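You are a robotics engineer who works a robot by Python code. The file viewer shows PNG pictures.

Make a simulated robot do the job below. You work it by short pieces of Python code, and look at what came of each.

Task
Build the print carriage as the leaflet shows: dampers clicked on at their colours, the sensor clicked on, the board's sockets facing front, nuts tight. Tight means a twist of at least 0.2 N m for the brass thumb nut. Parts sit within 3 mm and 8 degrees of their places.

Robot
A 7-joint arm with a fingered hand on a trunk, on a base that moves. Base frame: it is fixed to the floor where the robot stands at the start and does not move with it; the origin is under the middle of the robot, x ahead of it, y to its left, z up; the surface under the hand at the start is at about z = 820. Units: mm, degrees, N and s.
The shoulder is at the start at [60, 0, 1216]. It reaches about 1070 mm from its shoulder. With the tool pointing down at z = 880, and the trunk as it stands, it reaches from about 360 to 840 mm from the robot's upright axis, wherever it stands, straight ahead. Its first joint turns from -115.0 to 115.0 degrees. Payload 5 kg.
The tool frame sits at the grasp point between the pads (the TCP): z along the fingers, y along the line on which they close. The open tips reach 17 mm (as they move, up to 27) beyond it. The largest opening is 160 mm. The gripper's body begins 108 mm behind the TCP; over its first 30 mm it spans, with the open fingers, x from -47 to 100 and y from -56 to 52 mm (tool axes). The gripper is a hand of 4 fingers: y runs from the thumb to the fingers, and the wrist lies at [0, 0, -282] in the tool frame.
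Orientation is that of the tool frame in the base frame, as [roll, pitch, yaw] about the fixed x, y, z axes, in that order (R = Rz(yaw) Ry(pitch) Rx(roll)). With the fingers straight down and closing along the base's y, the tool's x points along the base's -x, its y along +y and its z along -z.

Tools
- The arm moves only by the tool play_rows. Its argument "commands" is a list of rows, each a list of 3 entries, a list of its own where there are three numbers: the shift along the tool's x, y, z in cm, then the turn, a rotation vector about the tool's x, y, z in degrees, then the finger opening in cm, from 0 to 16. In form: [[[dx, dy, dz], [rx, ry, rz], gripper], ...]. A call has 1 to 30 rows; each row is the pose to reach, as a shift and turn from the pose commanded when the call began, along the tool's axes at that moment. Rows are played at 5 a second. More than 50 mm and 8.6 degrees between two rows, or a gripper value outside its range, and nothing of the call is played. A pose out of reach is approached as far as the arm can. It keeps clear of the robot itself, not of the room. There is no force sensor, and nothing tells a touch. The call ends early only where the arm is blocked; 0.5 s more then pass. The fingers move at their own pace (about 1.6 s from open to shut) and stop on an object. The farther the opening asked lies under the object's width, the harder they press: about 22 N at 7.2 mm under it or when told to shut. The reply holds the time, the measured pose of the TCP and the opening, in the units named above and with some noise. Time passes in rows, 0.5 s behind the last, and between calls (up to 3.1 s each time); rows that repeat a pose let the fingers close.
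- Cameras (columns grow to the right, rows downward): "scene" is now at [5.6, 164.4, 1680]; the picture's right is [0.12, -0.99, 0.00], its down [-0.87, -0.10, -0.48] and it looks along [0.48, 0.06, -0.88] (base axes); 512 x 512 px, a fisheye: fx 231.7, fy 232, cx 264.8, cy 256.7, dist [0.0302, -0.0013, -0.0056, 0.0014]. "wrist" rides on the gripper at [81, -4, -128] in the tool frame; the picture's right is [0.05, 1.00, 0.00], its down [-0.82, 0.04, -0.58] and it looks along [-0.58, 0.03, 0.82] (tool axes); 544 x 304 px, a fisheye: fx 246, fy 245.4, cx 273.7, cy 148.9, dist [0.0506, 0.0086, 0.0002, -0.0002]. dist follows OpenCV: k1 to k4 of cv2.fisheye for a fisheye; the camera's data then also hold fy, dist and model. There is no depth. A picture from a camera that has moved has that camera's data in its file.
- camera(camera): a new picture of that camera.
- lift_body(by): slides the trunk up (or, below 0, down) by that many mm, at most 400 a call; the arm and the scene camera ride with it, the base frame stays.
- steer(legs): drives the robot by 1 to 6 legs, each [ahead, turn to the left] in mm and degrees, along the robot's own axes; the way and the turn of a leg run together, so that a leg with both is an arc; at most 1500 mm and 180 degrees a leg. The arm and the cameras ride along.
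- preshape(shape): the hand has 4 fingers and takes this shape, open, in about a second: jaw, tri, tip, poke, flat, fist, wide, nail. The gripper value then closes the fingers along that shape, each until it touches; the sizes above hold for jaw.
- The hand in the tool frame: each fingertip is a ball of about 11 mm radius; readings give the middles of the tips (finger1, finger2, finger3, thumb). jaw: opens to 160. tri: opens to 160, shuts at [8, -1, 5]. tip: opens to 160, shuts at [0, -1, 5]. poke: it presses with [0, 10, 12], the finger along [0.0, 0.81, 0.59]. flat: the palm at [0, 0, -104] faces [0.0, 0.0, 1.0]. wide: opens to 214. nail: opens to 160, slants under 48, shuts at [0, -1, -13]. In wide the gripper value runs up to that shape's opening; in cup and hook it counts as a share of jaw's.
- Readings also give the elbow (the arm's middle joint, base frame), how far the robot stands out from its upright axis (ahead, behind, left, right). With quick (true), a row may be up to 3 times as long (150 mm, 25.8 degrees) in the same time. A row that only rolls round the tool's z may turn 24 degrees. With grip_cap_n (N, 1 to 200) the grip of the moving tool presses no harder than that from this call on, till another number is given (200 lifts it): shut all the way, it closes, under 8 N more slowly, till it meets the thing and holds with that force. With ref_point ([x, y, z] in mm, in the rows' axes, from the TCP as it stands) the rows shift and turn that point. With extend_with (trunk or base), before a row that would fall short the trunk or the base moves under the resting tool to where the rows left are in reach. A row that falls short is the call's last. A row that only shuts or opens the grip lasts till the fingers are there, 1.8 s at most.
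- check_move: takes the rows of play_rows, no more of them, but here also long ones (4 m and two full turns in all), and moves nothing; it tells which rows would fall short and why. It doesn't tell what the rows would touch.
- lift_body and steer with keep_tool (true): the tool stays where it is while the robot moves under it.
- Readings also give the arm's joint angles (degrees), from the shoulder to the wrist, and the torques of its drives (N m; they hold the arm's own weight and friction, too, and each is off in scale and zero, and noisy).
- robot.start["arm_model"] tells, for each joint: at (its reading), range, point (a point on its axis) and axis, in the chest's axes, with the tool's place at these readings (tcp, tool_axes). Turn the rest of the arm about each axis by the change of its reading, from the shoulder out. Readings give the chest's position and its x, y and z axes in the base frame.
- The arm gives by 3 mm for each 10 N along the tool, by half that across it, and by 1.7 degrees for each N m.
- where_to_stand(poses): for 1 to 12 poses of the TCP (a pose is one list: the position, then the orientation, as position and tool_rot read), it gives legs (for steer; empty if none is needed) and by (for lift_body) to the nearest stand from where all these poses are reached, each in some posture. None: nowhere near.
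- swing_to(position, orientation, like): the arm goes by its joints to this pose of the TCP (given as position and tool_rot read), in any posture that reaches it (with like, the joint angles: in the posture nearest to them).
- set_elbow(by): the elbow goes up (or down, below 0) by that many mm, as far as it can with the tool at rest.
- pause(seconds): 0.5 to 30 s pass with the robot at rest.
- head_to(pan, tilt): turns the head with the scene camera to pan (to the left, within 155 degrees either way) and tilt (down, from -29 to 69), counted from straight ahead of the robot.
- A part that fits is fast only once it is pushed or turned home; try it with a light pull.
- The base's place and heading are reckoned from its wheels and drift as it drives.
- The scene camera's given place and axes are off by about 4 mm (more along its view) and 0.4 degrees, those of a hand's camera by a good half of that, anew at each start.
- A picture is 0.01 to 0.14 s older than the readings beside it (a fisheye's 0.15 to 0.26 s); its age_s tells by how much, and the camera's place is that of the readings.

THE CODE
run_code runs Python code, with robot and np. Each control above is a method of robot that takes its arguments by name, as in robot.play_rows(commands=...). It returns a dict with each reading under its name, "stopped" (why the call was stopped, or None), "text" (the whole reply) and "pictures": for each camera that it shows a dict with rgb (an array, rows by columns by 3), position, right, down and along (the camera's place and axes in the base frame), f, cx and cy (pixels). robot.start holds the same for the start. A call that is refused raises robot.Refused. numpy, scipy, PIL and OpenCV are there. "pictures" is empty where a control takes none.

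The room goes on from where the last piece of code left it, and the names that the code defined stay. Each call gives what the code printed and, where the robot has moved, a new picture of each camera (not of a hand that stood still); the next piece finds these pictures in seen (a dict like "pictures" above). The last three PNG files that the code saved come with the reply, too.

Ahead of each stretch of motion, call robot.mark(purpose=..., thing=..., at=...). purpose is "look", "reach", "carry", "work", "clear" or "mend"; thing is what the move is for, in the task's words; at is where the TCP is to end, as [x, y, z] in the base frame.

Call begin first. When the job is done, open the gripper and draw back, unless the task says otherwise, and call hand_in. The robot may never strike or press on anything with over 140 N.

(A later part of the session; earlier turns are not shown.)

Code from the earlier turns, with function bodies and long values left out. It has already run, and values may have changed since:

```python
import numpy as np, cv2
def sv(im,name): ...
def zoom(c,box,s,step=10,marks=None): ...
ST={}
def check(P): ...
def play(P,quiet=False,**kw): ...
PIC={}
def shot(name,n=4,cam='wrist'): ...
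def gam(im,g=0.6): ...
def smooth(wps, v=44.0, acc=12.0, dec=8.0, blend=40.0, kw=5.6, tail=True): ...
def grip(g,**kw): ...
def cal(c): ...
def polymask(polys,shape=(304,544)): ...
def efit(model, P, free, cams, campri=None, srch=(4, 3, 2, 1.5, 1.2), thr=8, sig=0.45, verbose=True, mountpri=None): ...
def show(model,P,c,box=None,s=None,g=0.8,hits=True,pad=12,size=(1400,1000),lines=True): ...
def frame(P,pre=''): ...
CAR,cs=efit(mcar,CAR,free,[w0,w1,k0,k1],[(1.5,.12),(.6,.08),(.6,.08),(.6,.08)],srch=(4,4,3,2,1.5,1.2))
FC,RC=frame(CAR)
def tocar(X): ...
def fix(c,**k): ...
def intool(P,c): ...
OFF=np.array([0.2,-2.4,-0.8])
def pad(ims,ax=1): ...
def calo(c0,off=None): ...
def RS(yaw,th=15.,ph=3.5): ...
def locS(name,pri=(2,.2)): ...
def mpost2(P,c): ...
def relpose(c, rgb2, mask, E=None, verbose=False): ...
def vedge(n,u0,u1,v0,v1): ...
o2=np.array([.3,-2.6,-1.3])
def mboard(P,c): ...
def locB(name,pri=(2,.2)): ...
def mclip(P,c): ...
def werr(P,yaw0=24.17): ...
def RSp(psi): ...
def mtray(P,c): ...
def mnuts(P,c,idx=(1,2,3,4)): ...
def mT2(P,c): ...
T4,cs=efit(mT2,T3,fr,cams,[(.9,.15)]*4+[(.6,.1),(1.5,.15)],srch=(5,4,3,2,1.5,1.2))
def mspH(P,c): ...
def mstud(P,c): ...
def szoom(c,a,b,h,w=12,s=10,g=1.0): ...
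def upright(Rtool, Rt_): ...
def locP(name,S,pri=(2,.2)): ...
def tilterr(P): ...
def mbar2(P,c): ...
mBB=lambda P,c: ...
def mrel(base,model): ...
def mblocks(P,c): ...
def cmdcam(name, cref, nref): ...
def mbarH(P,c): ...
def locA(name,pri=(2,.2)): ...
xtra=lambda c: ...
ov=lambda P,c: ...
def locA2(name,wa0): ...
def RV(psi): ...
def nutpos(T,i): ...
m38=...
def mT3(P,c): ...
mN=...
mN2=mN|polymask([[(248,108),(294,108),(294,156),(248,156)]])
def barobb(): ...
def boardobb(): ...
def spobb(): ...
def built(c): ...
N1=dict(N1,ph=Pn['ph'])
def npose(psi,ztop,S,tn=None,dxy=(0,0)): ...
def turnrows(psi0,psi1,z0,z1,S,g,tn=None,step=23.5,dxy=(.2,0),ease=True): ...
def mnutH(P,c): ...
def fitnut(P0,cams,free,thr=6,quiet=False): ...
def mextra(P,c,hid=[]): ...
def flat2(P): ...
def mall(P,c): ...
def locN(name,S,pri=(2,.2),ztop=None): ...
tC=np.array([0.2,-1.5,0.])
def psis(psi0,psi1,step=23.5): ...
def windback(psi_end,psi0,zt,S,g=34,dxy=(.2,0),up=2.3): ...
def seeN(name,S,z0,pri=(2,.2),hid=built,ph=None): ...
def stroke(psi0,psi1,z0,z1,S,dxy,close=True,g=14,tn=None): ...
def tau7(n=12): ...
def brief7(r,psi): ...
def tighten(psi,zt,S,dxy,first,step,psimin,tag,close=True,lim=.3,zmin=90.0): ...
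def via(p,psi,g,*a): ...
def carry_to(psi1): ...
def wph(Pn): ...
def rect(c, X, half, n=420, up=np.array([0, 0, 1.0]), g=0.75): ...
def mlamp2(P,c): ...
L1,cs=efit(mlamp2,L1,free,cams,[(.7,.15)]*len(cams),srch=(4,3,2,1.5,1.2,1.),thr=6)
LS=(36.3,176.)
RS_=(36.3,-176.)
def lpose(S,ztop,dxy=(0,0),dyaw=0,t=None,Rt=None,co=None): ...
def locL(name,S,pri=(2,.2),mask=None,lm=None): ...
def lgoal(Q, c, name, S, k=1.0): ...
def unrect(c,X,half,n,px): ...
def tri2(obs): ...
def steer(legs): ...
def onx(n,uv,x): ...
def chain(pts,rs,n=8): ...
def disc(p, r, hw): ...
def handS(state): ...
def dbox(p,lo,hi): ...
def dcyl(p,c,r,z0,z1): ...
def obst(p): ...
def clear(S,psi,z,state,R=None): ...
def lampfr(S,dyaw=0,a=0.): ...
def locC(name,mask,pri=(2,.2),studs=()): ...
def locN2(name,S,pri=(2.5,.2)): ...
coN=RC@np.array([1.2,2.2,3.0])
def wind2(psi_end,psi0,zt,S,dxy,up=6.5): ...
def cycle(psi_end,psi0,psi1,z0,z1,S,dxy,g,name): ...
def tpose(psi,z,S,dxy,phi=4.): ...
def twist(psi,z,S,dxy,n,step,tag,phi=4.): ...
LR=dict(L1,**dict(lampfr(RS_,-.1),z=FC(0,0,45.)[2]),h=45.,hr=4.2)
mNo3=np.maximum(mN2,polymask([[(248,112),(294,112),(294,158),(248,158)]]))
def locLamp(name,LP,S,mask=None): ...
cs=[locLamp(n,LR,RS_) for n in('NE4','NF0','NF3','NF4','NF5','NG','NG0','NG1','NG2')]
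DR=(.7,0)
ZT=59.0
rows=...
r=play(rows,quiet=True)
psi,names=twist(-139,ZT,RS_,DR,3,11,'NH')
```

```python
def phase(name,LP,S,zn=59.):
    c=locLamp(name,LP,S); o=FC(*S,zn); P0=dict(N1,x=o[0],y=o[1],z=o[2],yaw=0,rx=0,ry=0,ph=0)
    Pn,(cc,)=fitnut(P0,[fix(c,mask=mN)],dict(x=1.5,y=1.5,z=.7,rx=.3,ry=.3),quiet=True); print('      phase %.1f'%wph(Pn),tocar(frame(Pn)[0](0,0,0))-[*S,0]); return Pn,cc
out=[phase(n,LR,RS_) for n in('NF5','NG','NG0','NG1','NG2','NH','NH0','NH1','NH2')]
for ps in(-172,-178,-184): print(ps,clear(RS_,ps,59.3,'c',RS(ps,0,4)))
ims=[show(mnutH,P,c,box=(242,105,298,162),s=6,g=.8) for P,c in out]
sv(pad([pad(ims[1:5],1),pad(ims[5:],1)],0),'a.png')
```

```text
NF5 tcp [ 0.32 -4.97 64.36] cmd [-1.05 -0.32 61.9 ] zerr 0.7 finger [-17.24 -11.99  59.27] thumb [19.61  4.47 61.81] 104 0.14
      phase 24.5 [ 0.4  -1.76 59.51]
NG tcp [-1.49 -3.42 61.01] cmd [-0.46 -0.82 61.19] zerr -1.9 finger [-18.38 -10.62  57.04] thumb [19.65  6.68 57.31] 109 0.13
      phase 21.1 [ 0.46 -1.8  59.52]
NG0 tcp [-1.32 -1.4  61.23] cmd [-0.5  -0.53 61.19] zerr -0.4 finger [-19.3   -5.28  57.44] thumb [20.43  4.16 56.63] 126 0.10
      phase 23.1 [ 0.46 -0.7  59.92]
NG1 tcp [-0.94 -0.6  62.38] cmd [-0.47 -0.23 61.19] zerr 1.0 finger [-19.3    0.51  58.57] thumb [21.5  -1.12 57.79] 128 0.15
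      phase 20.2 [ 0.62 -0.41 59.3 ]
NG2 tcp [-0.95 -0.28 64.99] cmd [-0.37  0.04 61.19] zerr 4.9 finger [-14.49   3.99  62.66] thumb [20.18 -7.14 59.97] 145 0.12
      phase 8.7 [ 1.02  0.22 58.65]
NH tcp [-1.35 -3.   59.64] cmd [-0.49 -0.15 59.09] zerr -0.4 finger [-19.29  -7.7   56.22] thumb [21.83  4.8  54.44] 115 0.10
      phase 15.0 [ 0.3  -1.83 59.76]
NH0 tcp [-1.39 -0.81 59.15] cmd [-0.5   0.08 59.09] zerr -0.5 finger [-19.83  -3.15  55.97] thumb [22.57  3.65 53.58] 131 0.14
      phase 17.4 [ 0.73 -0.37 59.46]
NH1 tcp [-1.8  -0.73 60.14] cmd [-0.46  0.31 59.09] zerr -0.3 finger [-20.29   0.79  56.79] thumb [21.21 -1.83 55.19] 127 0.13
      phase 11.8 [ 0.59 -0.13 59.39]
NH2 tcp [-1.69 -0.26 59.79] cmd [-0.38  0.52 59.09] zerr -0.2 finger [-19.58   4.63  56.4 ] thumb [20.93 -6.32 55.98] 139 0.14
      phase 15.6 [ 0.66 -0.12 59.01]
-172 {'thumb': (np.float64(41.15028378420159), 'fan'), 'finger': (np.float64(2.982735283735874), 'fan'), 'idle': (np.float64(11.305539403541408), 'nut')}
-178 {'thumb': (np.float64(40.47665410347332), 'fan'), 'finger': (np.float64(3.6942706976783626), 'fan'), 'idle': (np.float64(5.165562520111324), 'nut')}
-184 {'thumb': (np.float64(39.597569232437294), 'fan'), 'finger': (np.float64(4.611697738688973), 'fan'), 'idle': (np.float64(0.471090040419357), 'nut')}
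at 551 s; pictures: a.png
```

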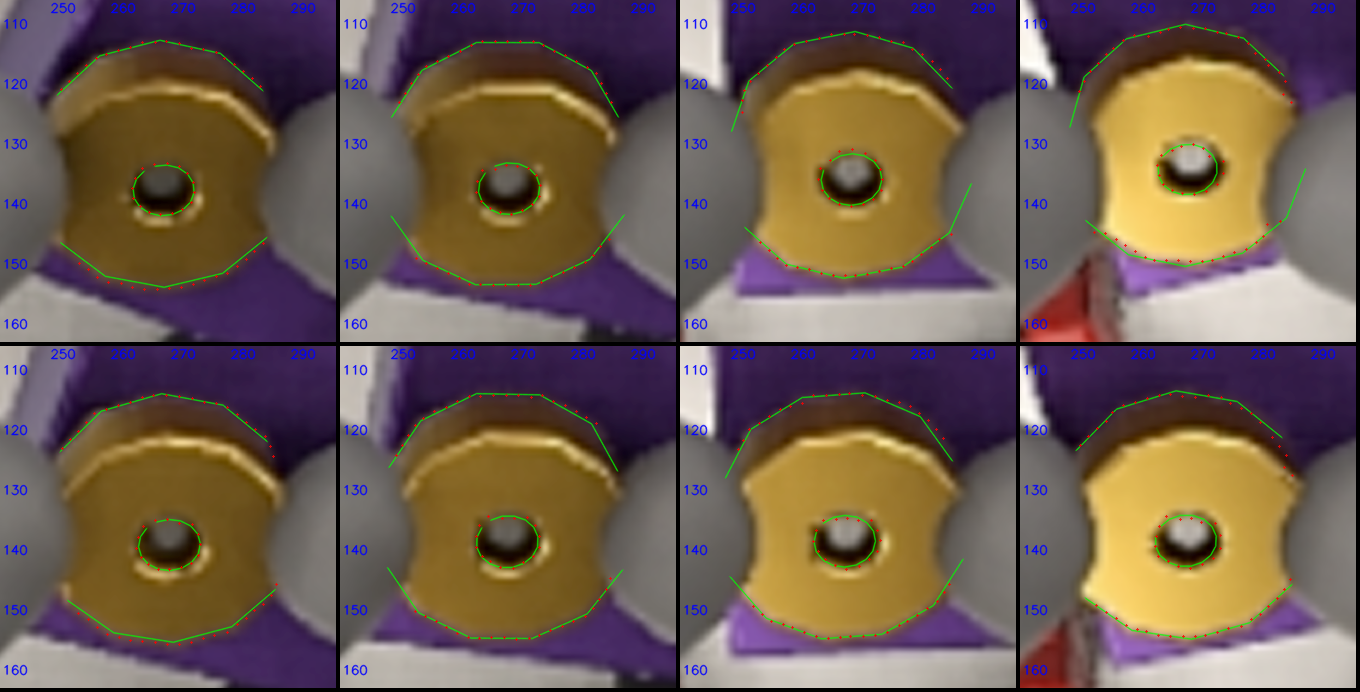

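```python
r=play([tpose(-178,ZT,RS_,DR)+(14,)],quiet=True); brief7(r,-178); print(np.array(r['position'])-ST['p']); shot('NH3'); out=phase('NH3',LR,RS_)
```

```text
psi -178 t 551.4 tau7 0.42 tau [1.23, -20.42, -12.52, -3.48, -0.2, -0.7] g 24.2 tips [[-0.5, 18.3, 4.5], [0.5, -23.6, 2.4]] roterr 0.80 zerr -0.4
[-0.28 -1.   -0.36]
NH3 tcp [-1.68  0.34 59.66] cmd [-0.32  0.63 59.09] zerr -0.4 finger [-19.08   6.78  56.33] thumb [20.31 -7.67 55.78] 143 0.16
      phase 11.3 [ 0.46 -0.18 59.  ]
at 551 s; pictures: scene, wrist
```

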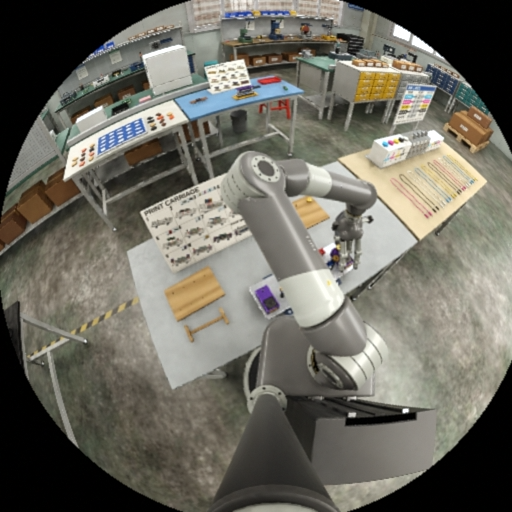

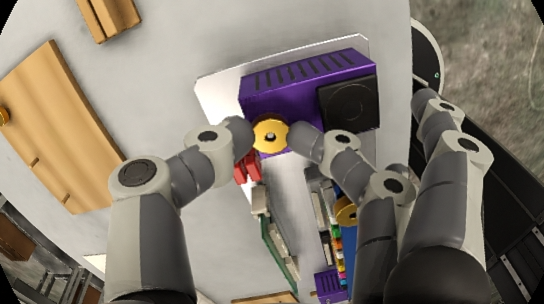

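```python
n4=nutpos(T4,4); hov=n4+[1.,4.8,2.8]+np.array([0,0,26.8]); p0=ST['p'].copy()
W=[(p0+[0,0,12],None,33,None,4),via(p0+[0,0,64],-168,35,None,22),via(p0*.5+hov*.5+[0,0,80],-85,35),via(hov+[-20,0,45],-8,35,None,25),via(hov,5,35)]
PA=smooth(W); print(len(PA),check(PA))
for ps in(200,212,220):
    ph,Rh=npose(ps,77.5,LS)
    Q=PA[::5]+[PA[-1]]+[via(hov*(1-f)+ph*f+[0,0,70],5+(ps-5)*f,14) for f in np.linspace(.1,1,8)]+[npose(x,62,LS,tC)+(14,) for x in list(np.linspace(ps,-10,7))+list(np.linspace(-10,ps,7))[1:]]
    print(ps,len(Q),check(Q))
```

```text
31 every row is in reach

200 29 every row is in reach

212 29 would fall short: row 20, 21, 22, 23, 24, 25, 26, 27 (row 20: the arm would meet the robot's body; short by 1.0 mm and 33.0 degrees; another posture of the arm reaches the last pose; with extend_with the robot looks for a place from which the rows are in reach)

220 29 would fall short: row 18, 20, 21, 22, 23, 24, 25, 26, 27 (row 18: joint 4 at its end (1 is at the shoulder); short by 2.0 mm and 184.0 degrees; another posture of the arm reaches the last pose; with extend_with the robot looks for a place from which the rows are in reach)
at 551 s; pictures: scene, wrist
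```

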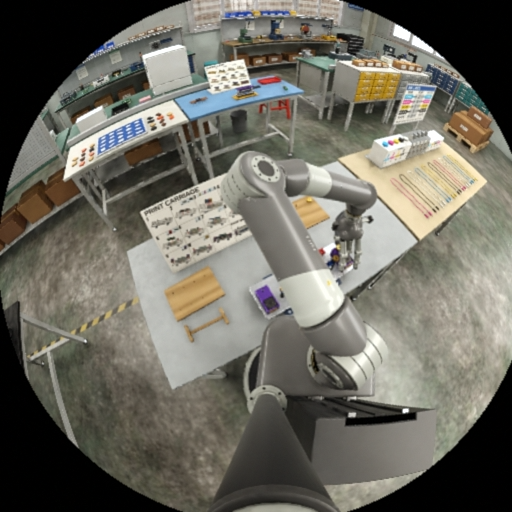

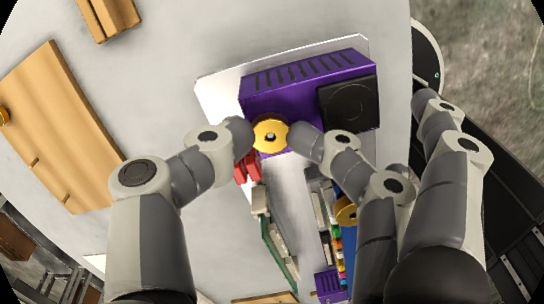

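```python
robot.mark(purpose="clear",thing="brass thumb nut on the right lamp stud",at=[float(x) for x in ST['p']+[0,0,60]])
r=grip(29,quiet=True)
robot.mark(purpose="reach",thing="fourth brass thumb nut",at=[float(x) for x in hov-[0,0,26]])
PA=smooth(W); r=play(PA+[PA[-1]]); c=shot('NI0')
cc=calo(c,o2); cc['mask']=m38; cc['nuts']=(4,)
_,(cr,)=efit(mT3,T4,{},[cc],[(3,.25)],srch=(6,4,3,2,1.5,1.2))
print('cmd-model',c['cp']-cr['fp'],'nut in tool',cr['fR'].T@(n4-cr['fp']),r['fingertips'])
sv(show(mT3,T4,cr,box=(100,0,450,304),g=.9),'a.png')
for ps in(205,212,220):
    ph,Rh=npose(ps,77.5,LS)
    Q=[via(hov*(1-f)+ph*f+[0,0,70],5+(ps-5)*f,14) for f in np.linspace(.1,1,10)]+[npose(x,62,LS,tC)+(14,) for x in list(np.linspace(ps,-10,9))+list(np.linspace(-10,ps,9))[1:]]
    print(ps,len(Q),check(Q))
```

```text
t 559.4 pos [917.1, -141.2, 873.2] rot [180.0, -0.2, 94.8] grip 34.4 stopped None
   q [-12.2, 77.5, -28.0, 38.3, 6.5, 81.3, -46.3] tau [-0.89, -35.59, -3.69, -9.87, 0.05, -0.36, 0.12] trunk [-826.0, 164.0]
   err [ 1.67 -1.86 -0.7 ] rot err [ 0.2   0.02 -0.2 ]
 | n 81 med 0.13
   cam 0  [-0.26 -1.44 -1.83 -0.15  0.16  0.07]
cmd-model [-0.65  4.54  3.86] nut in tool [-0.12 -1.6  25.74] [[30.6, 124.0, -14.8], [0.8, 27.6, 6.1], [-29.4, 124.1, -13.9], [0.2, -29.8, 3.7]]
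205 27 every row is in reach

212 27 every row is in reach

220 27 every row is in reach
at 559 s; pictures: scene, wrist, a.png
```

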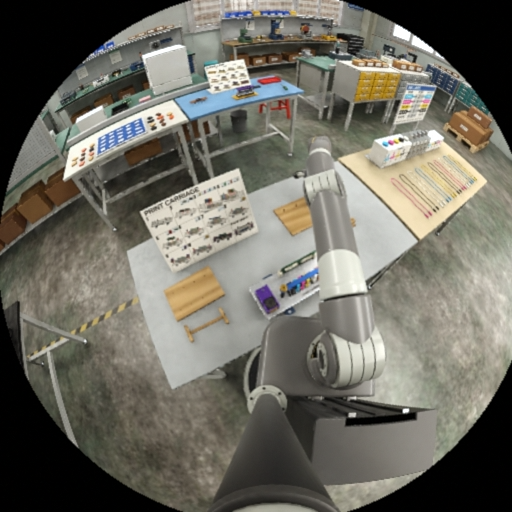

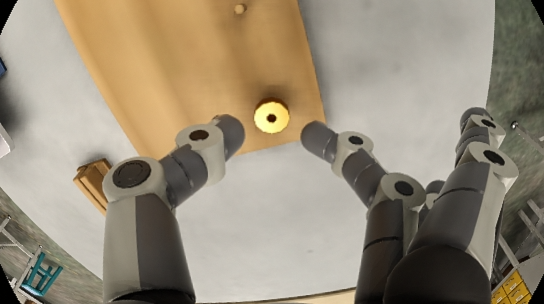

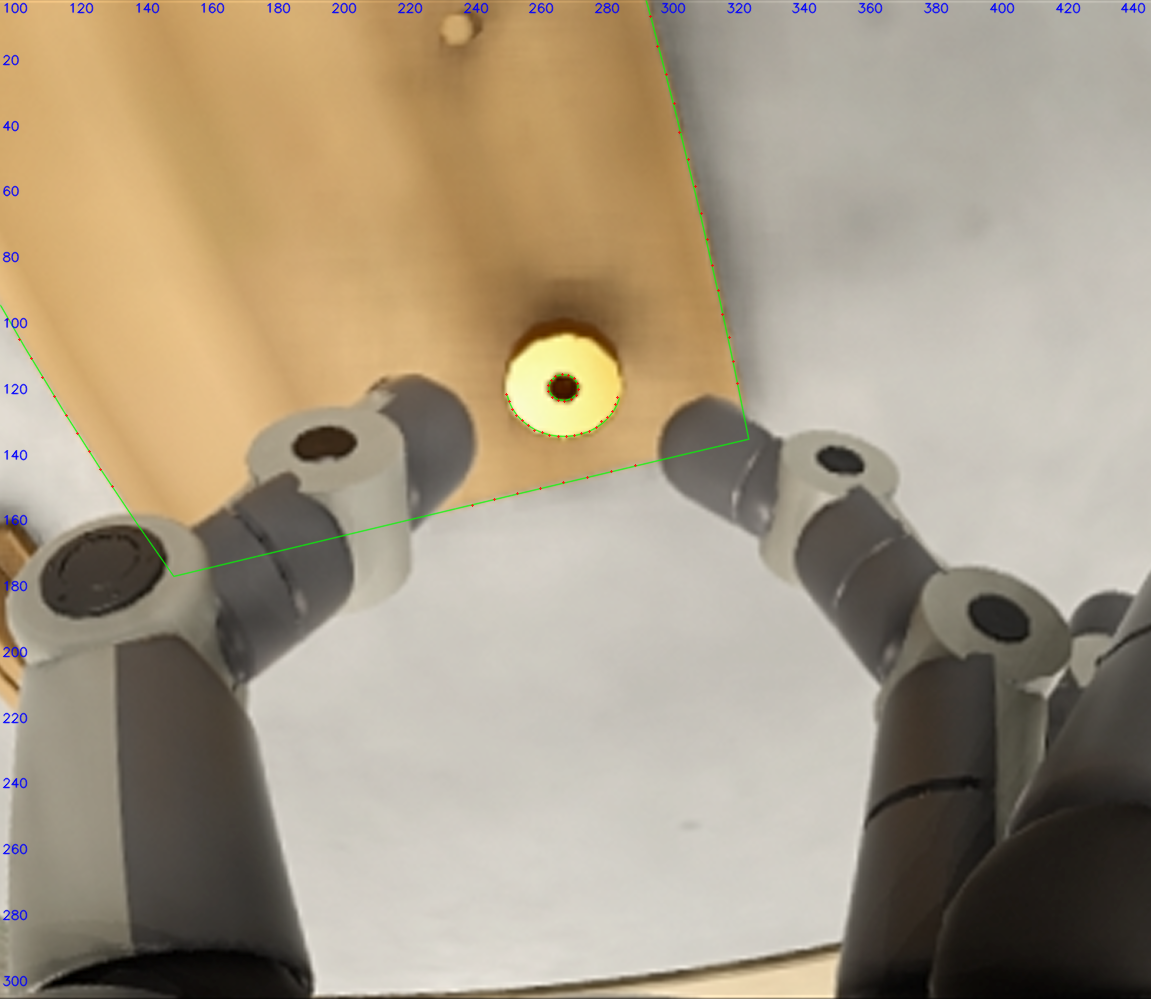

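```python
pg=ST['p']+ST['R']@np.array([0,-.2,25.1]); print(pg)
P_=smooth([(pg,None,35)],dec=6.)+[(pg,ST['R'],14)]
r=play(P_); c=shot('NI1')
cc=calo(c,o2); cc['mask']=mN2; cc['nuts']=()
_,(cr,)=efit(mT3,T4,{},[cc],[(3,.25)],srch=(6,4,3,2,1.5,1.2))
P0=dict(N1,x=n4[0],y=n4[1],z=n4[2]+1,rx=0,ry=0)
Pn,(c3,)=fitnut(P0,[fix(cr,mask=mN)],dict(x=1.5,y=1.5,z=.7,rx=1,ry=1))
print('in tool',intool(Pn,cr)[0],'tcp model',cr['fp'],r['fingertips'])
sv(show(mnutH,Pn,c3,box=(225,90,325,175),g=1.0,s=7),'a.png')
tN=np.array([.2,-1.5,1.]); RtN=intool(Pn,cr)[1].copy(); coN=RC@np.array([.8,2.6,2.8])
ph,Rh=npose(216,77.5,LS); p0=ST['p'].copy()
def mid(f,z): p=p0*(1-f)+ph*f; p[2]=z; return p
W=[via(p0+[0,0,14],5,14,10,8),via(mid(.1,935),22,14),via(mid(.5,985),110,14),via(mid(.92,985),200,14,None,25),(ph+[0,0,36],Rh,14,None,14),(ph,Rh,14)]
P_=smooth(W); print(len(P_),check(P_))
for p,R,g in P_[-16:]:
    t=tocar(p-coN); ps=np.degrees(np.arctan2(R[1,1],R[0,1])); cl=clear(t[:2],ps,t[2],'c'); print(t.round(),round(ps),{k:(round(v[0]),v[1]) for k,v in cl.items()})
```

```text
[ 915.23 -139.36  848.8 ]
t 561.5 pos [915.6, -141.3, 848.3] rot [180.0, -0.2, 94.8] grip 23.2 stopped None
   q [-11.7, 79.8, -27.4, 37.2, 7.0, 79.5, -45.4] tau [-1.18, -36.46, -4.54, -10.5, 0.03, -0.4, 0.04] trunk [-826.0, 164.0]
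   err [ 0.37 -1.94 -0.5 ] rot err [ 0.2   0.02 -0.2 ]
 | n 45 med 0.09
   cam 0  [-0.56 -1.64 -1.81 -0.05 -0.05 -0.01]
{'x': 914.26, 'y': -144.98, 'z': 844.37, 'rx': 0.32, 'ry': 0.05, 'ph': 31.12} 59 0.29
in tool [-0.57 -0.79  0.95] tcp model [ 914.99 -144.34  845.32] [[30.7, 109.2, -4.0], [0.5, 18.7, 4.9], [-29.7, 107.7, -2.8], [0.1, -22.1, 3.5]]
36 every row is in reach

[156.  10. 124.] 137 {'thumb': (91, 'board'), 'finger': (79, 'board'), 'idle': (49, 'board')}
[144.  26. 124.] 145 {'thumb': (84, 'board'), 'finger': (68, 'board'), 'idle': (49, 'board')}
[132.  42. 124.] 152 {'thumb': (76, 'board'), 'finger': (59, 'board'), 'idle': (38, 'nut')}
[121.  58. 124.] 160 {'thumb': (69, 'board'), 'finger': (52, 'board'), 'idle': (28, 'nut')}
[109.  74. 124.] 168 {'thumb': (62, 'board'), 'finger': (48, 'board'), 'idle': (21, 'nut')}
[ 97.  90. 124.] 176 {'thumb': (56, 'board'), 'finger': (49, 'board'), 'idle': (21, 'nut')}
[ 85. 107. 124.] -176 {'thumb': (54, 'board'), 'finger': (52, 'nut'), 'idle': (21, 'nut')}
[ 74. 122. 124.] -169 {'thumb': (59, 'board'), 'finger': (44, 'nut'), 'idle': (22, 'nut')}
[ 64. 135. 124.] -162 {'thumb': (66, 'board'), 'finger': (39, 'nut'), 'idle': (26, 'nut')}
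[ 55. 148. 122.] -156 {'thumb': (66, 'nut'), 'finger': (36, 'nut'), 'idle': (28, 'nut')}
[ 45. 162. 118.] -150 {'thumb': (63, 'nut'), 'finger': (35, 'nut'), 'idle': (30, 'nut')}
[ 37. 173. 114.] -145 {'thumb': (64, 'nut'), 'finger': (38, 'nut'), 'idle': (32, 'nut')}
[ 35. 176.  95.] -144 {'thumb': (54, 'fan'), 'finger': (29, 'nut'), 'idle': (27, 'nut')}
[ 35. 176.  83.] -144 {'thumb': (47, 'fan'), 'finger': (18, 'fan'), 'idle': (24, 'nut')}
[ 35. 176.  79.] -144 {'thumb': (45, 'fan'), 'finger': (15, 'fan'), 'idle': (24, 'nut')}
[ 35. 176.  78.] -144 {'thumb': (45, 'fan'), 'finger': (14, 'fan'), 'idle': (23, 'nut')}
at 561 s; pictures: scene, wrist, a.png
```

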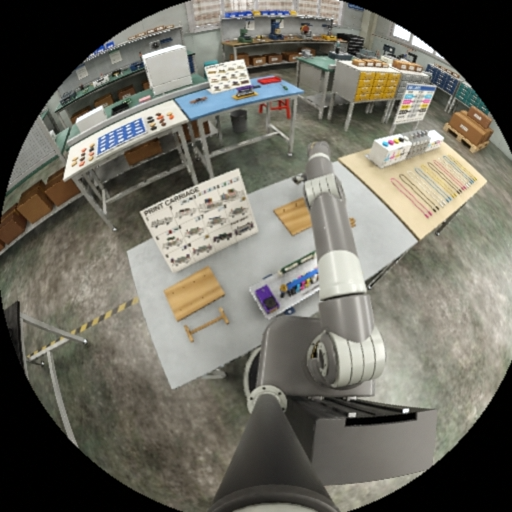

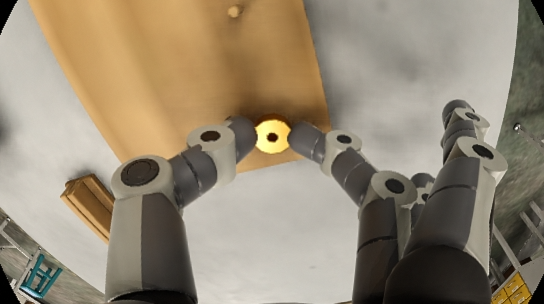

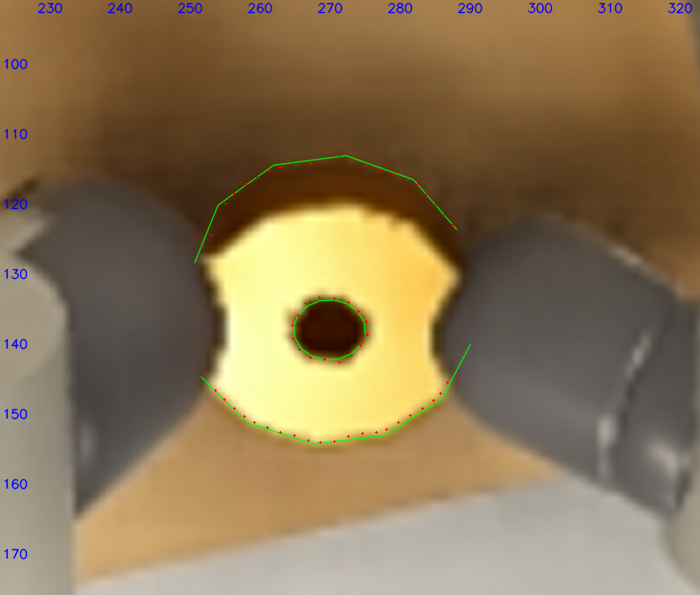

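```python
robot.mark(purpose="carry",thing="fourth brass thumb nut to the left lamp stud",at=[float(x) for x in npose(216,63,LS)[0]])
r=play(P_+[P_[-1]]); shot('NI2'); c,Pn,cc=locN2('NI2',LS,pri=(3,.25))
LL=dict(L1,**dict(lampfr(LS,-.3),z=FC(0,0,45.)[2]),h=45.,hr=4.2); c2=locLamp('NI2',LL,LS)
sv(pad([show(lambda P,c_:c['E'],CAR,c,box=(0,0,544,304),s=2.4,hits=True),show(mnutH,Pn,cc,box=(215,80,335,175),g=.9,s=6)],0),'a.png')
```

```text
t 569.5 pos [439.3, 132.3, 939.3] rot [179.9, 0.2, -54.1] grip 22.9 stopped None
   q [-1.3, 21.5, 42.2, 143.9, -43.2, 27.9, -159.7] tau [-0.88, -13.96, 2.06, -5.61, -0.09, -0.23, 0.19] trunk [-826.0, 164.0]
   err [-0.44 -0.47 -0.36] rot err [ 0.1  0.2 -0.1]
NI2 nut top [-1.31  0.73 78.87] on the axis: z 80.5 intool [-0.03 -0.79  0.03] tcp z 78.9 cmd-model [1.37 1.95 2.4 ] n 59 phase 1.2
NI2 tcp [-3.89 -0.51 77.32] cmd [-1.51 -0.11 78.5 ] zerr -0.4 finger [-22.08  -4.47  72.1 ] thumb [17.86  3.71 74.18] 130 0.14
at 570 s; pictures: scene, wrist, a.png
```

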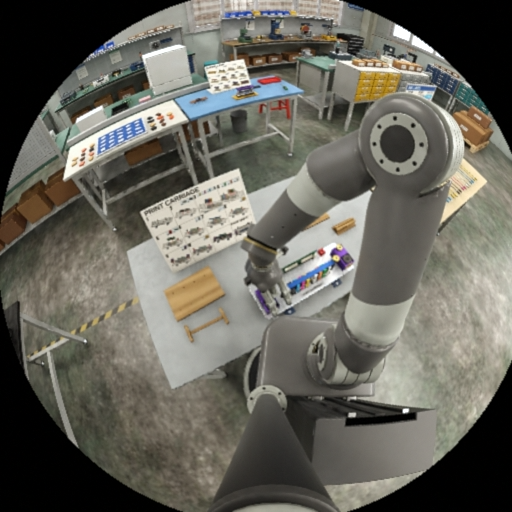

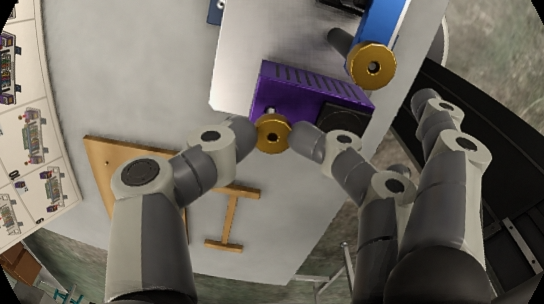

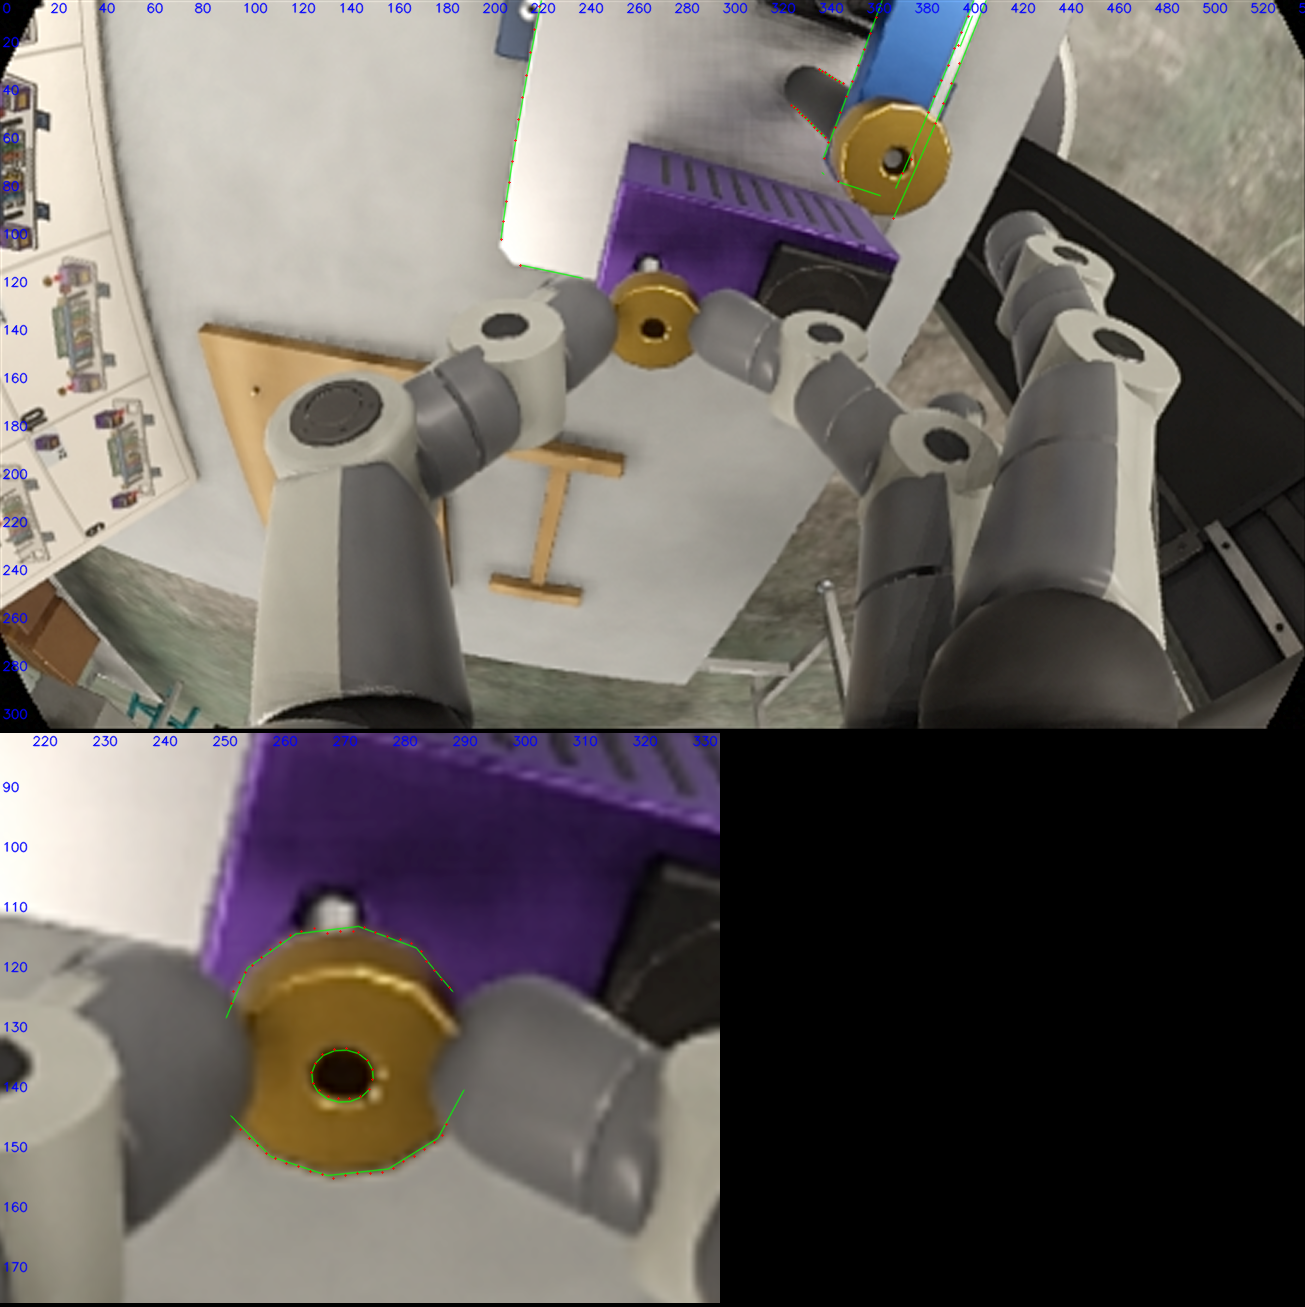

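```python
DL=(1.3,-.3)
r=play([npose(216,z,LS,None,DL)+(14,) for z in(75,72.5,70.5,69,67.5,66.5,66.5)],quiet=True); brief7(r,216); shot('NI3'); c,Pn,cc=locN2('NI3',LS); c2=locLamp('NI3',LL,LS)
if tocar(frame(Pn)[0](0,0,0))[2]<69 and r['position'][2]-ST['p'][2]<.5:
    robot.mark(purpose="work",thing="brass thumb nut on the left lamp stud",at=[float(x) for x in npose(216,61.5,LS)[0]])
    r=play([npose(216,z,LS,None,DL)+(14,) for z in(64.5,62.5,61.2)],quiet=True); brief7(r,216); shot('NI4'); c,Pn,cc=locN2('NI4',LS); c2=locLamp('NI4',LL,LS)
sv(show(mnutH,Pn,cc,box=(215,80,335,175),g=.9,s=6),'a.png')
```

```text
psi 216 t 571.2 tau7 0.16 tau [-0.93, -14.01, 2.4, -4.93, -0.17, -0.23] g 22.9 tips [[0.5, 18.7, 4.9], [0.1, -22.1, 3.5]] roterr -0.10 zerr -0.4
NI3 nut top [ 0.32 -0.02 66.72] on the axis: z 66.6 intool [-0.05 -0.83  0.31] tcp z 67.0 cmd-model [1.07 2.43 3.27] n 50 phase 0.6
NI3 tcp [-2.39 -1.02 66.07] cmd [-0.21 -0.41 67.5 ] zerr -0.4 finger [-20.55  -4.96  60.7 ] thumb [19.39  3.16 63.11] 126 0.19
psi 216 t 572.0 tau7 0.21 tau [-1.17, -13.17, 1.23, -4.15, -0.21, -0.39] g 22.9 tips [[0.5, 18.7, 4.9], [0.1, -22.1, 3.5]] roterr -0.10 zerr 0.6
NI4 nut top [ 0.11  0.06 62.92] on the axis: z 63.0 intool [-0.2  -0.65  0.3 ] tcp z 63.2 cmd-model [1.08 2.45 1.77] n 53 phase 4.0
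NI4 tcp [-0.16 -0.94 61.8 ] cmd [-0.21 -0.41 62.2 ] zerr 0.6 finger [-18.43  -5.13  57.08] thumb [21.45  3.55 58.08] 123 0.18
at 572 s; pictures: scene, wrist, a.png
```

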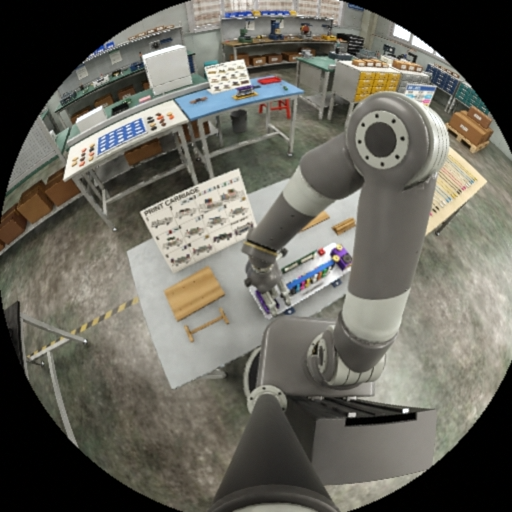

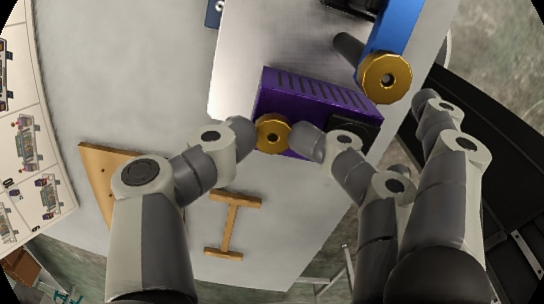

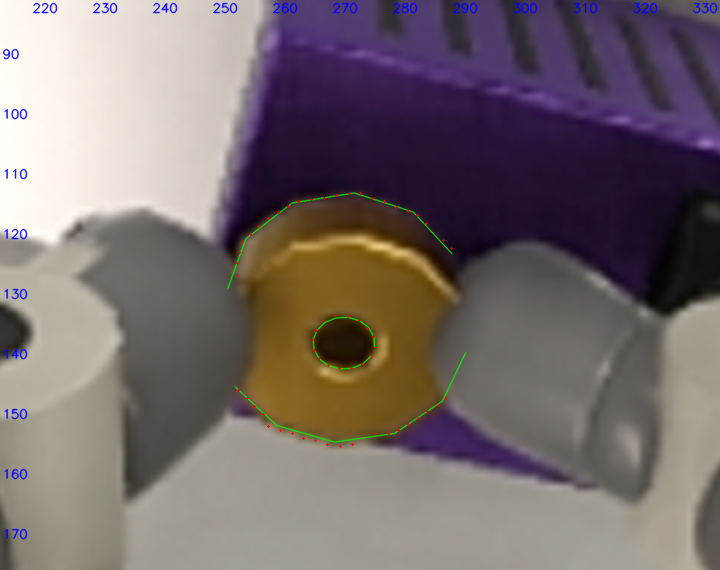

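```python
def MLn(P,c_): return [e for e in mlamp2(P,c_) if e.get('name')!='hole']
ims=[]
for n in('NI2','NI3','NI4'):
    c=locC(n,mN2,(3,.25)); Q,(cc,)=efit(MLn,LL,dict(x=2,y=2,z=.3,yaw=1),[fix(c,mask=mNo3)],srch=(4,3,2,1.5,1.2),thr=5,verbose=False)
    print(n,tocar(frame(Q)[0](0,0,0))-[*LS,0],Q['yaw']-24.17,len(efit.e),np.median(np.abs(efit.e)))
    ims.append(show(MLn,Q,cc,box=(235,50,390,175),s=4.5,g=.6))
sv(pad([pad(ims[:2],1),ims[2]],0),'a.png')
```

```text
NI2 [ 0.23  1.24 45.21] 0.10315927355498644 124 0.24640090273482973
NI3 [ 0.37  0.91 45.37] 0.09670884708580374 109 0.25297841636184404
NI4 [ 0.29  0.96 45.33] -0.010436757351058645 118 0.3950964782440184
at 572 s; pictures: a.png
```

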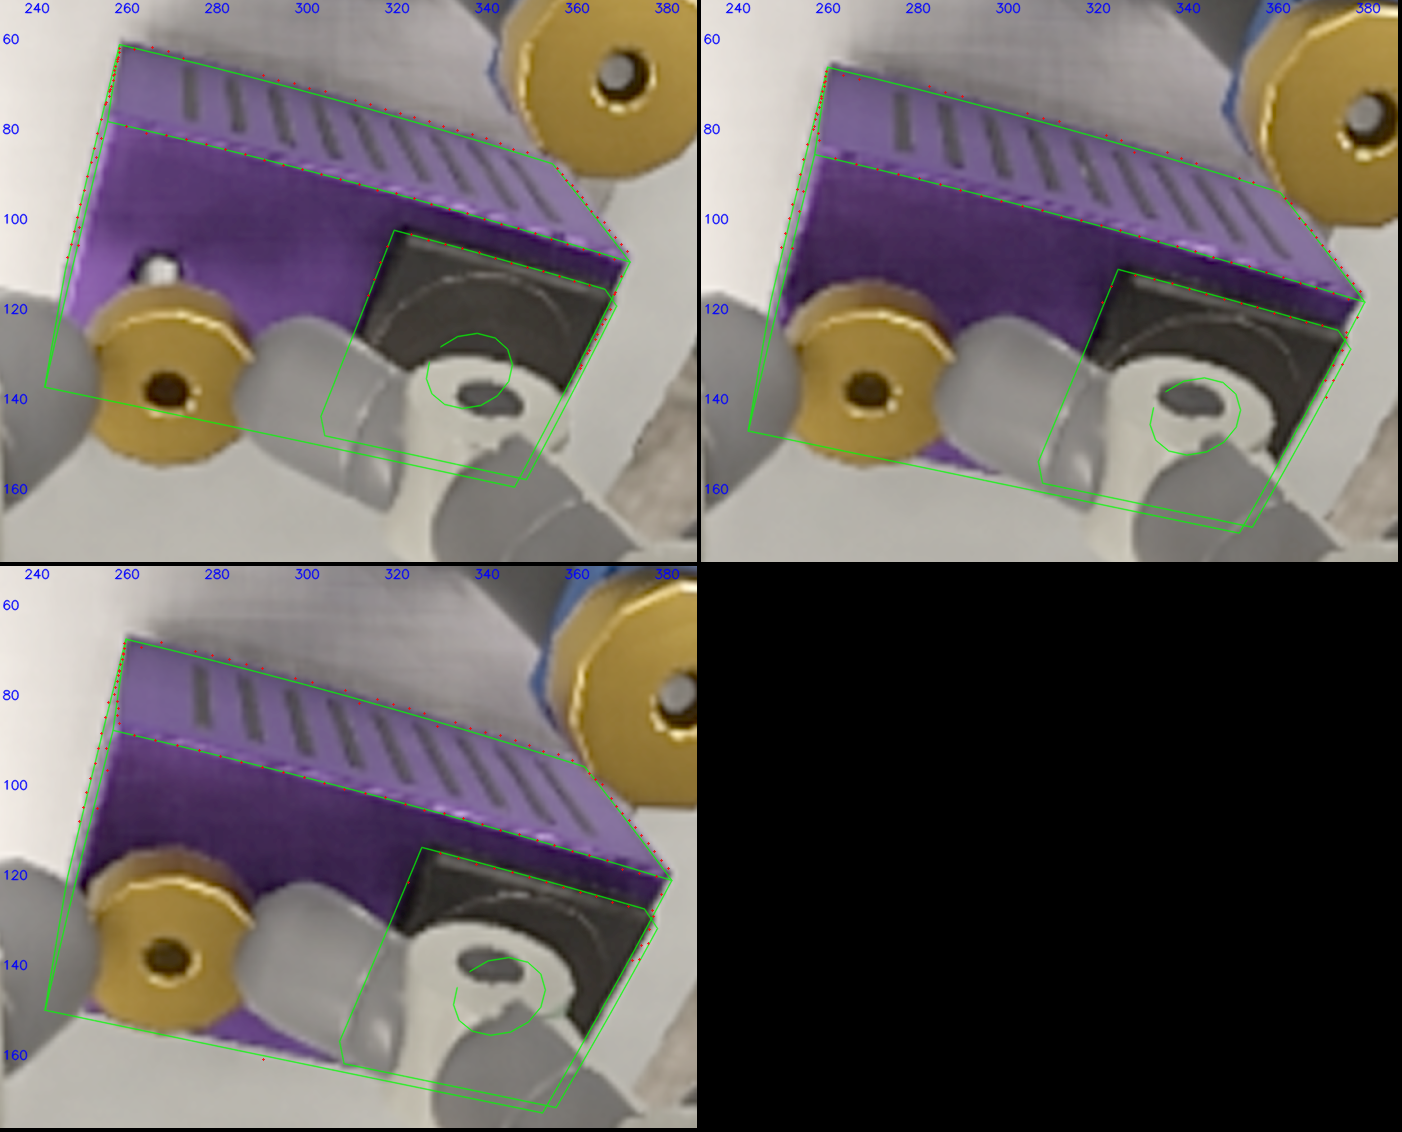

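```python
tN=np.array([0,-.8,1.]); DL=(.6,-.25)
r=play(stroke(216,-8,61.0,60.8,LS,DL,close=False,tn=tN),quiet=True); brief7(r,-8); print(r['joint angles'],np.array(r['position'])-ST['p']); shot('NI5'); c2=locLamp('NI5',LL,LS)
o=FC(*LS,62.5); Pn,(cc,)=fitnut(dict(N1,x=o[0],y=o[1],z=o[2],yaw=0,rx=0,ry=0,ph=0),[fix(c2,mask=mN)],dict(x=1.5,y=1.5,z=1.5,rx=.3,ry=.3),quiet=True); print(tocar(frame(Pn)[0](0,0,0))-[*LS,0],intool(Pn,c2)[0])
```

```text
psi -8 t 574.6 tau7 0.08 tau [1.13, -14.6, -2.34, -5.94, -0.26, -0.81] g 22.9 tips [[0.5, 18.7, 4.9], [0.1, -22.1, 3.5]] roterr 0.10 zerr 0.6
[-55.4, 19.7, -14.8, 143.7, 12.1, 20.4, 15.8] [ 0.08 -1.3   0.64]
NI5 tcp [ 0.42  0.53 63.09] cmd [ 1.28 -0.68 61.8 ] zerr 0.6 finger [16.8  -8.63 58.43] thumb [-18.5   11.86  59.3 ] 94 0.18
[-0.08  1.2  63.42] [ 0.31 -0.77 -0.35]
at 575 s; pictures: scene, wrist
```

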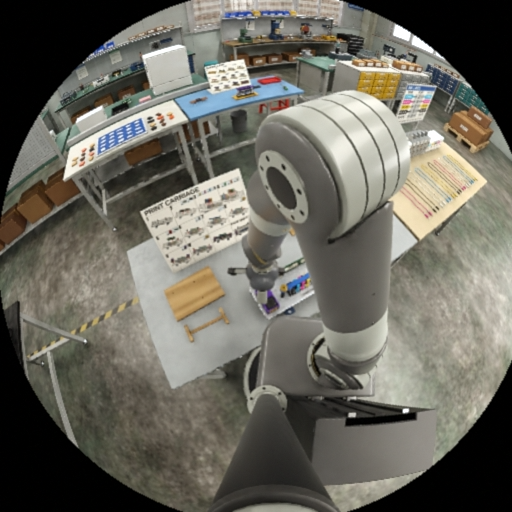

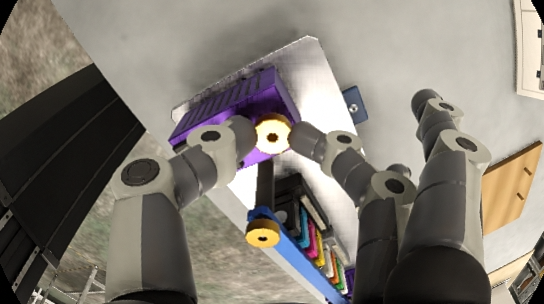

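```python
print(ST['r']['clock'],ST['p'],ST['g'],round(float(np.degrees(np.arctan2(ST['R'][1,1],ST['R'][0,1])))),DL)
assert abs(ST['r']['clock']-574.6)<.3 and ST['g']==14
def wind2(psi_end,psi0,zt,S,dxy,up=6.5):
    ps_=psis(psi_end,psi0)
    return [(ST['p'],ST['R'],29)]+[npose(x,zt+up,S,tC,dxy)+(33,) for x in ps_[:-2]]+[npose(ps_[-2],zt+up,S,tC,dxy)+(29,),npose(psi0,zt+1.5,S,tC,dxy)+(29,),npose(psi0,zt,S,tC,dxy)+(29,)]
tC=np.array([.1,-1.2,0]); DL=(.7,0)
robot.mark(purpose="work",thing="brass thumb nut on the left lamp stud",at=[float(x) for x in npose(216,61.8,LS,tC,DL)[0]])
names=['NI5']
for k,(z0,z1,g) in enumerate([(62.7,62.1,14),(62.1,61.7,14),(61.7,61.6,18),(61.6,61.6,18)]):
    n='NJ%d'%k; ok=cycle(-8,216,-8,z0,z1,LS,DL,g,n)
    if n in PIC: names.append(n)
    if not ok: break
sv(pad([gam(zoom(PIC[n],(238,100,302,165),4.5,0),1.3) for n in names],1),'a.png')
```

```text
574.6 [442.52 133.4  922.96] 14 -8 (0.6, -0.25)
psi -8 t 581.4 tau7 0.14 tau [-0.45, -16.41, -1.95, -7.76, 0.15, -1.16] g 19.8 tips [[-0.8, 19.3, 6.5], [0.2, -22.4, 3.8]] roterr -0.50 zerr -0.1
    [-58.5, 20.2, -18.0, 143.6, 15.6, 20.8, 12.9] err open [1.72 0.15 0.44] err [ 0.01 -0.71 -0.06]
psi -8 t 588.5 tau7 0.16 tau [-0.34, -16.36, -1.38, -7.7, 0.04, -1.37] g 20.0 tips [[0.2, 18.8, 6.3], [-0.1, -23.1, 4.2]] roterr -0.60 zerr 0.1
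    [-60.6, 20.6, -20.2, 143.6, 17.9, 21.2, 10.6] err open [ 0.92 -0.15 -0.46] err [-0.29 -0.91  0.14]
psi -8 t 595.2 tau7 0.05 tau [0.54, -16.75, -2.08, -5.94, -0.03, -0.91] g 21.3 tips [[-0.2, 19.3, 4.5], [-0.4, -24.8, 4.1]] roterr -0.40 zerr -0.4
    [-62.7, 21.0, -22.5, 143.5, 20.4, 21.6, 7.8] err open [ 0.72 -1.45  0.24] err [ 1.51 -0.21 -0.36]
psi -8 t 602.1 tau7 0.10 tau [-0.58, -16.33, -2.28, -7.56, 0.05, -1.26] g 20.9 tips [[0.3, 18.7, 5.7], [-0.4, -23.5, 4.0]] roterr -0.20 zerr 0.0
    [-62.1, 20.9, -21.8, 143.5, 20.1, 21.4, 8.1] err open [ 1.92 -1.65  0.34] err [ 0.91 -0.81  0.04]
at 602 s; pictures: scene, wrist, a.png
```

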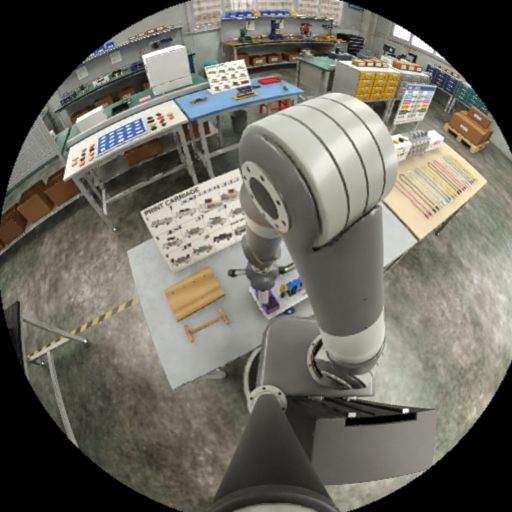

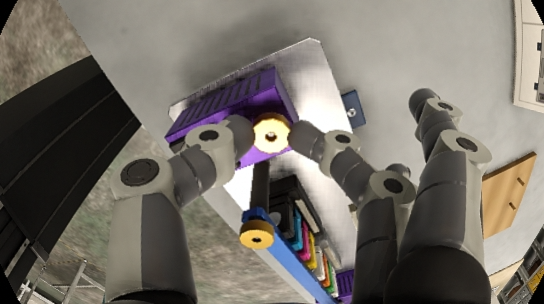

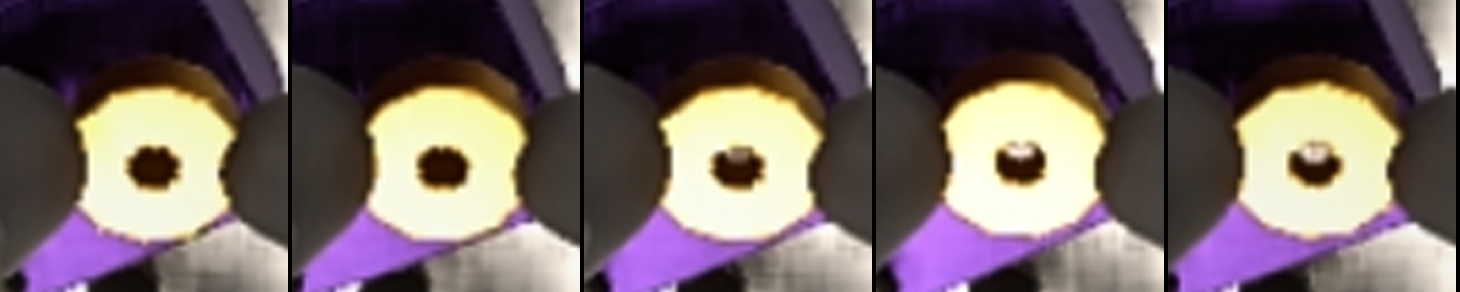

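```python
ok=cycle(-8,216,-8,61.5,61.5,LS,DL,18,'NJ4'); pe=-8; n='NJ4'
if ok:
    ok=cycle(-8,216,40,61.4,61.4,LS,DL,18,'NJ5'); pe=40; n='NJ5'
out=phase(n,LL,LS)
sv(pad([gam(zoom(PIC[m],(228,90,312,175),6,0),1.1) for m in('NJ3','NJ4',n)],1),'a.png')
```

```text
psi -8 t 609.0 tau7 0.09 tau [0.89, -15.1, -1.6, -5.46, -0.33, -0.71] g 20.5 tips [[0.2, 19.5, 6.0], [-0.2, -23.3, 4.0]] roterr -0.30 zerr 0.2
    [-61.4, 20.7, -21.1, 143.5, 18.9, 21.4, 9.2] err open [ 1.32 -1.85 -0.66] err [0.81 0.09 0.24]
psi 40 t 615.6 tau7 0.18 tau [-0.54, -16.4, -0.33, -6.27, 0.1, -0.54] g 21.5 tips [[-0.2, 19.9, 6.0], [-0.5, -23.1, 4.2]] roterr -0.00 zerr -0.4
    [-49.4, 19.7, -8.5, 143.5, 5.1, 19.9, -25.3] err open [ 1.62 -1.65 -0.46] err [ 2.1  -1.67 -0.36]
NJ5 tcp [ 0.74 -0.01 61.45] cmd [ 1.88  0.23 61.4 ] zerr -0.4 finger [19.84  5.67 55.55] thumb [-21.16  -7.31  57.14] 152 0.17
      phase 19.6 [-0.1   0.19 59.27]
at 616 s; pictures: scene, wrist, a.png
```

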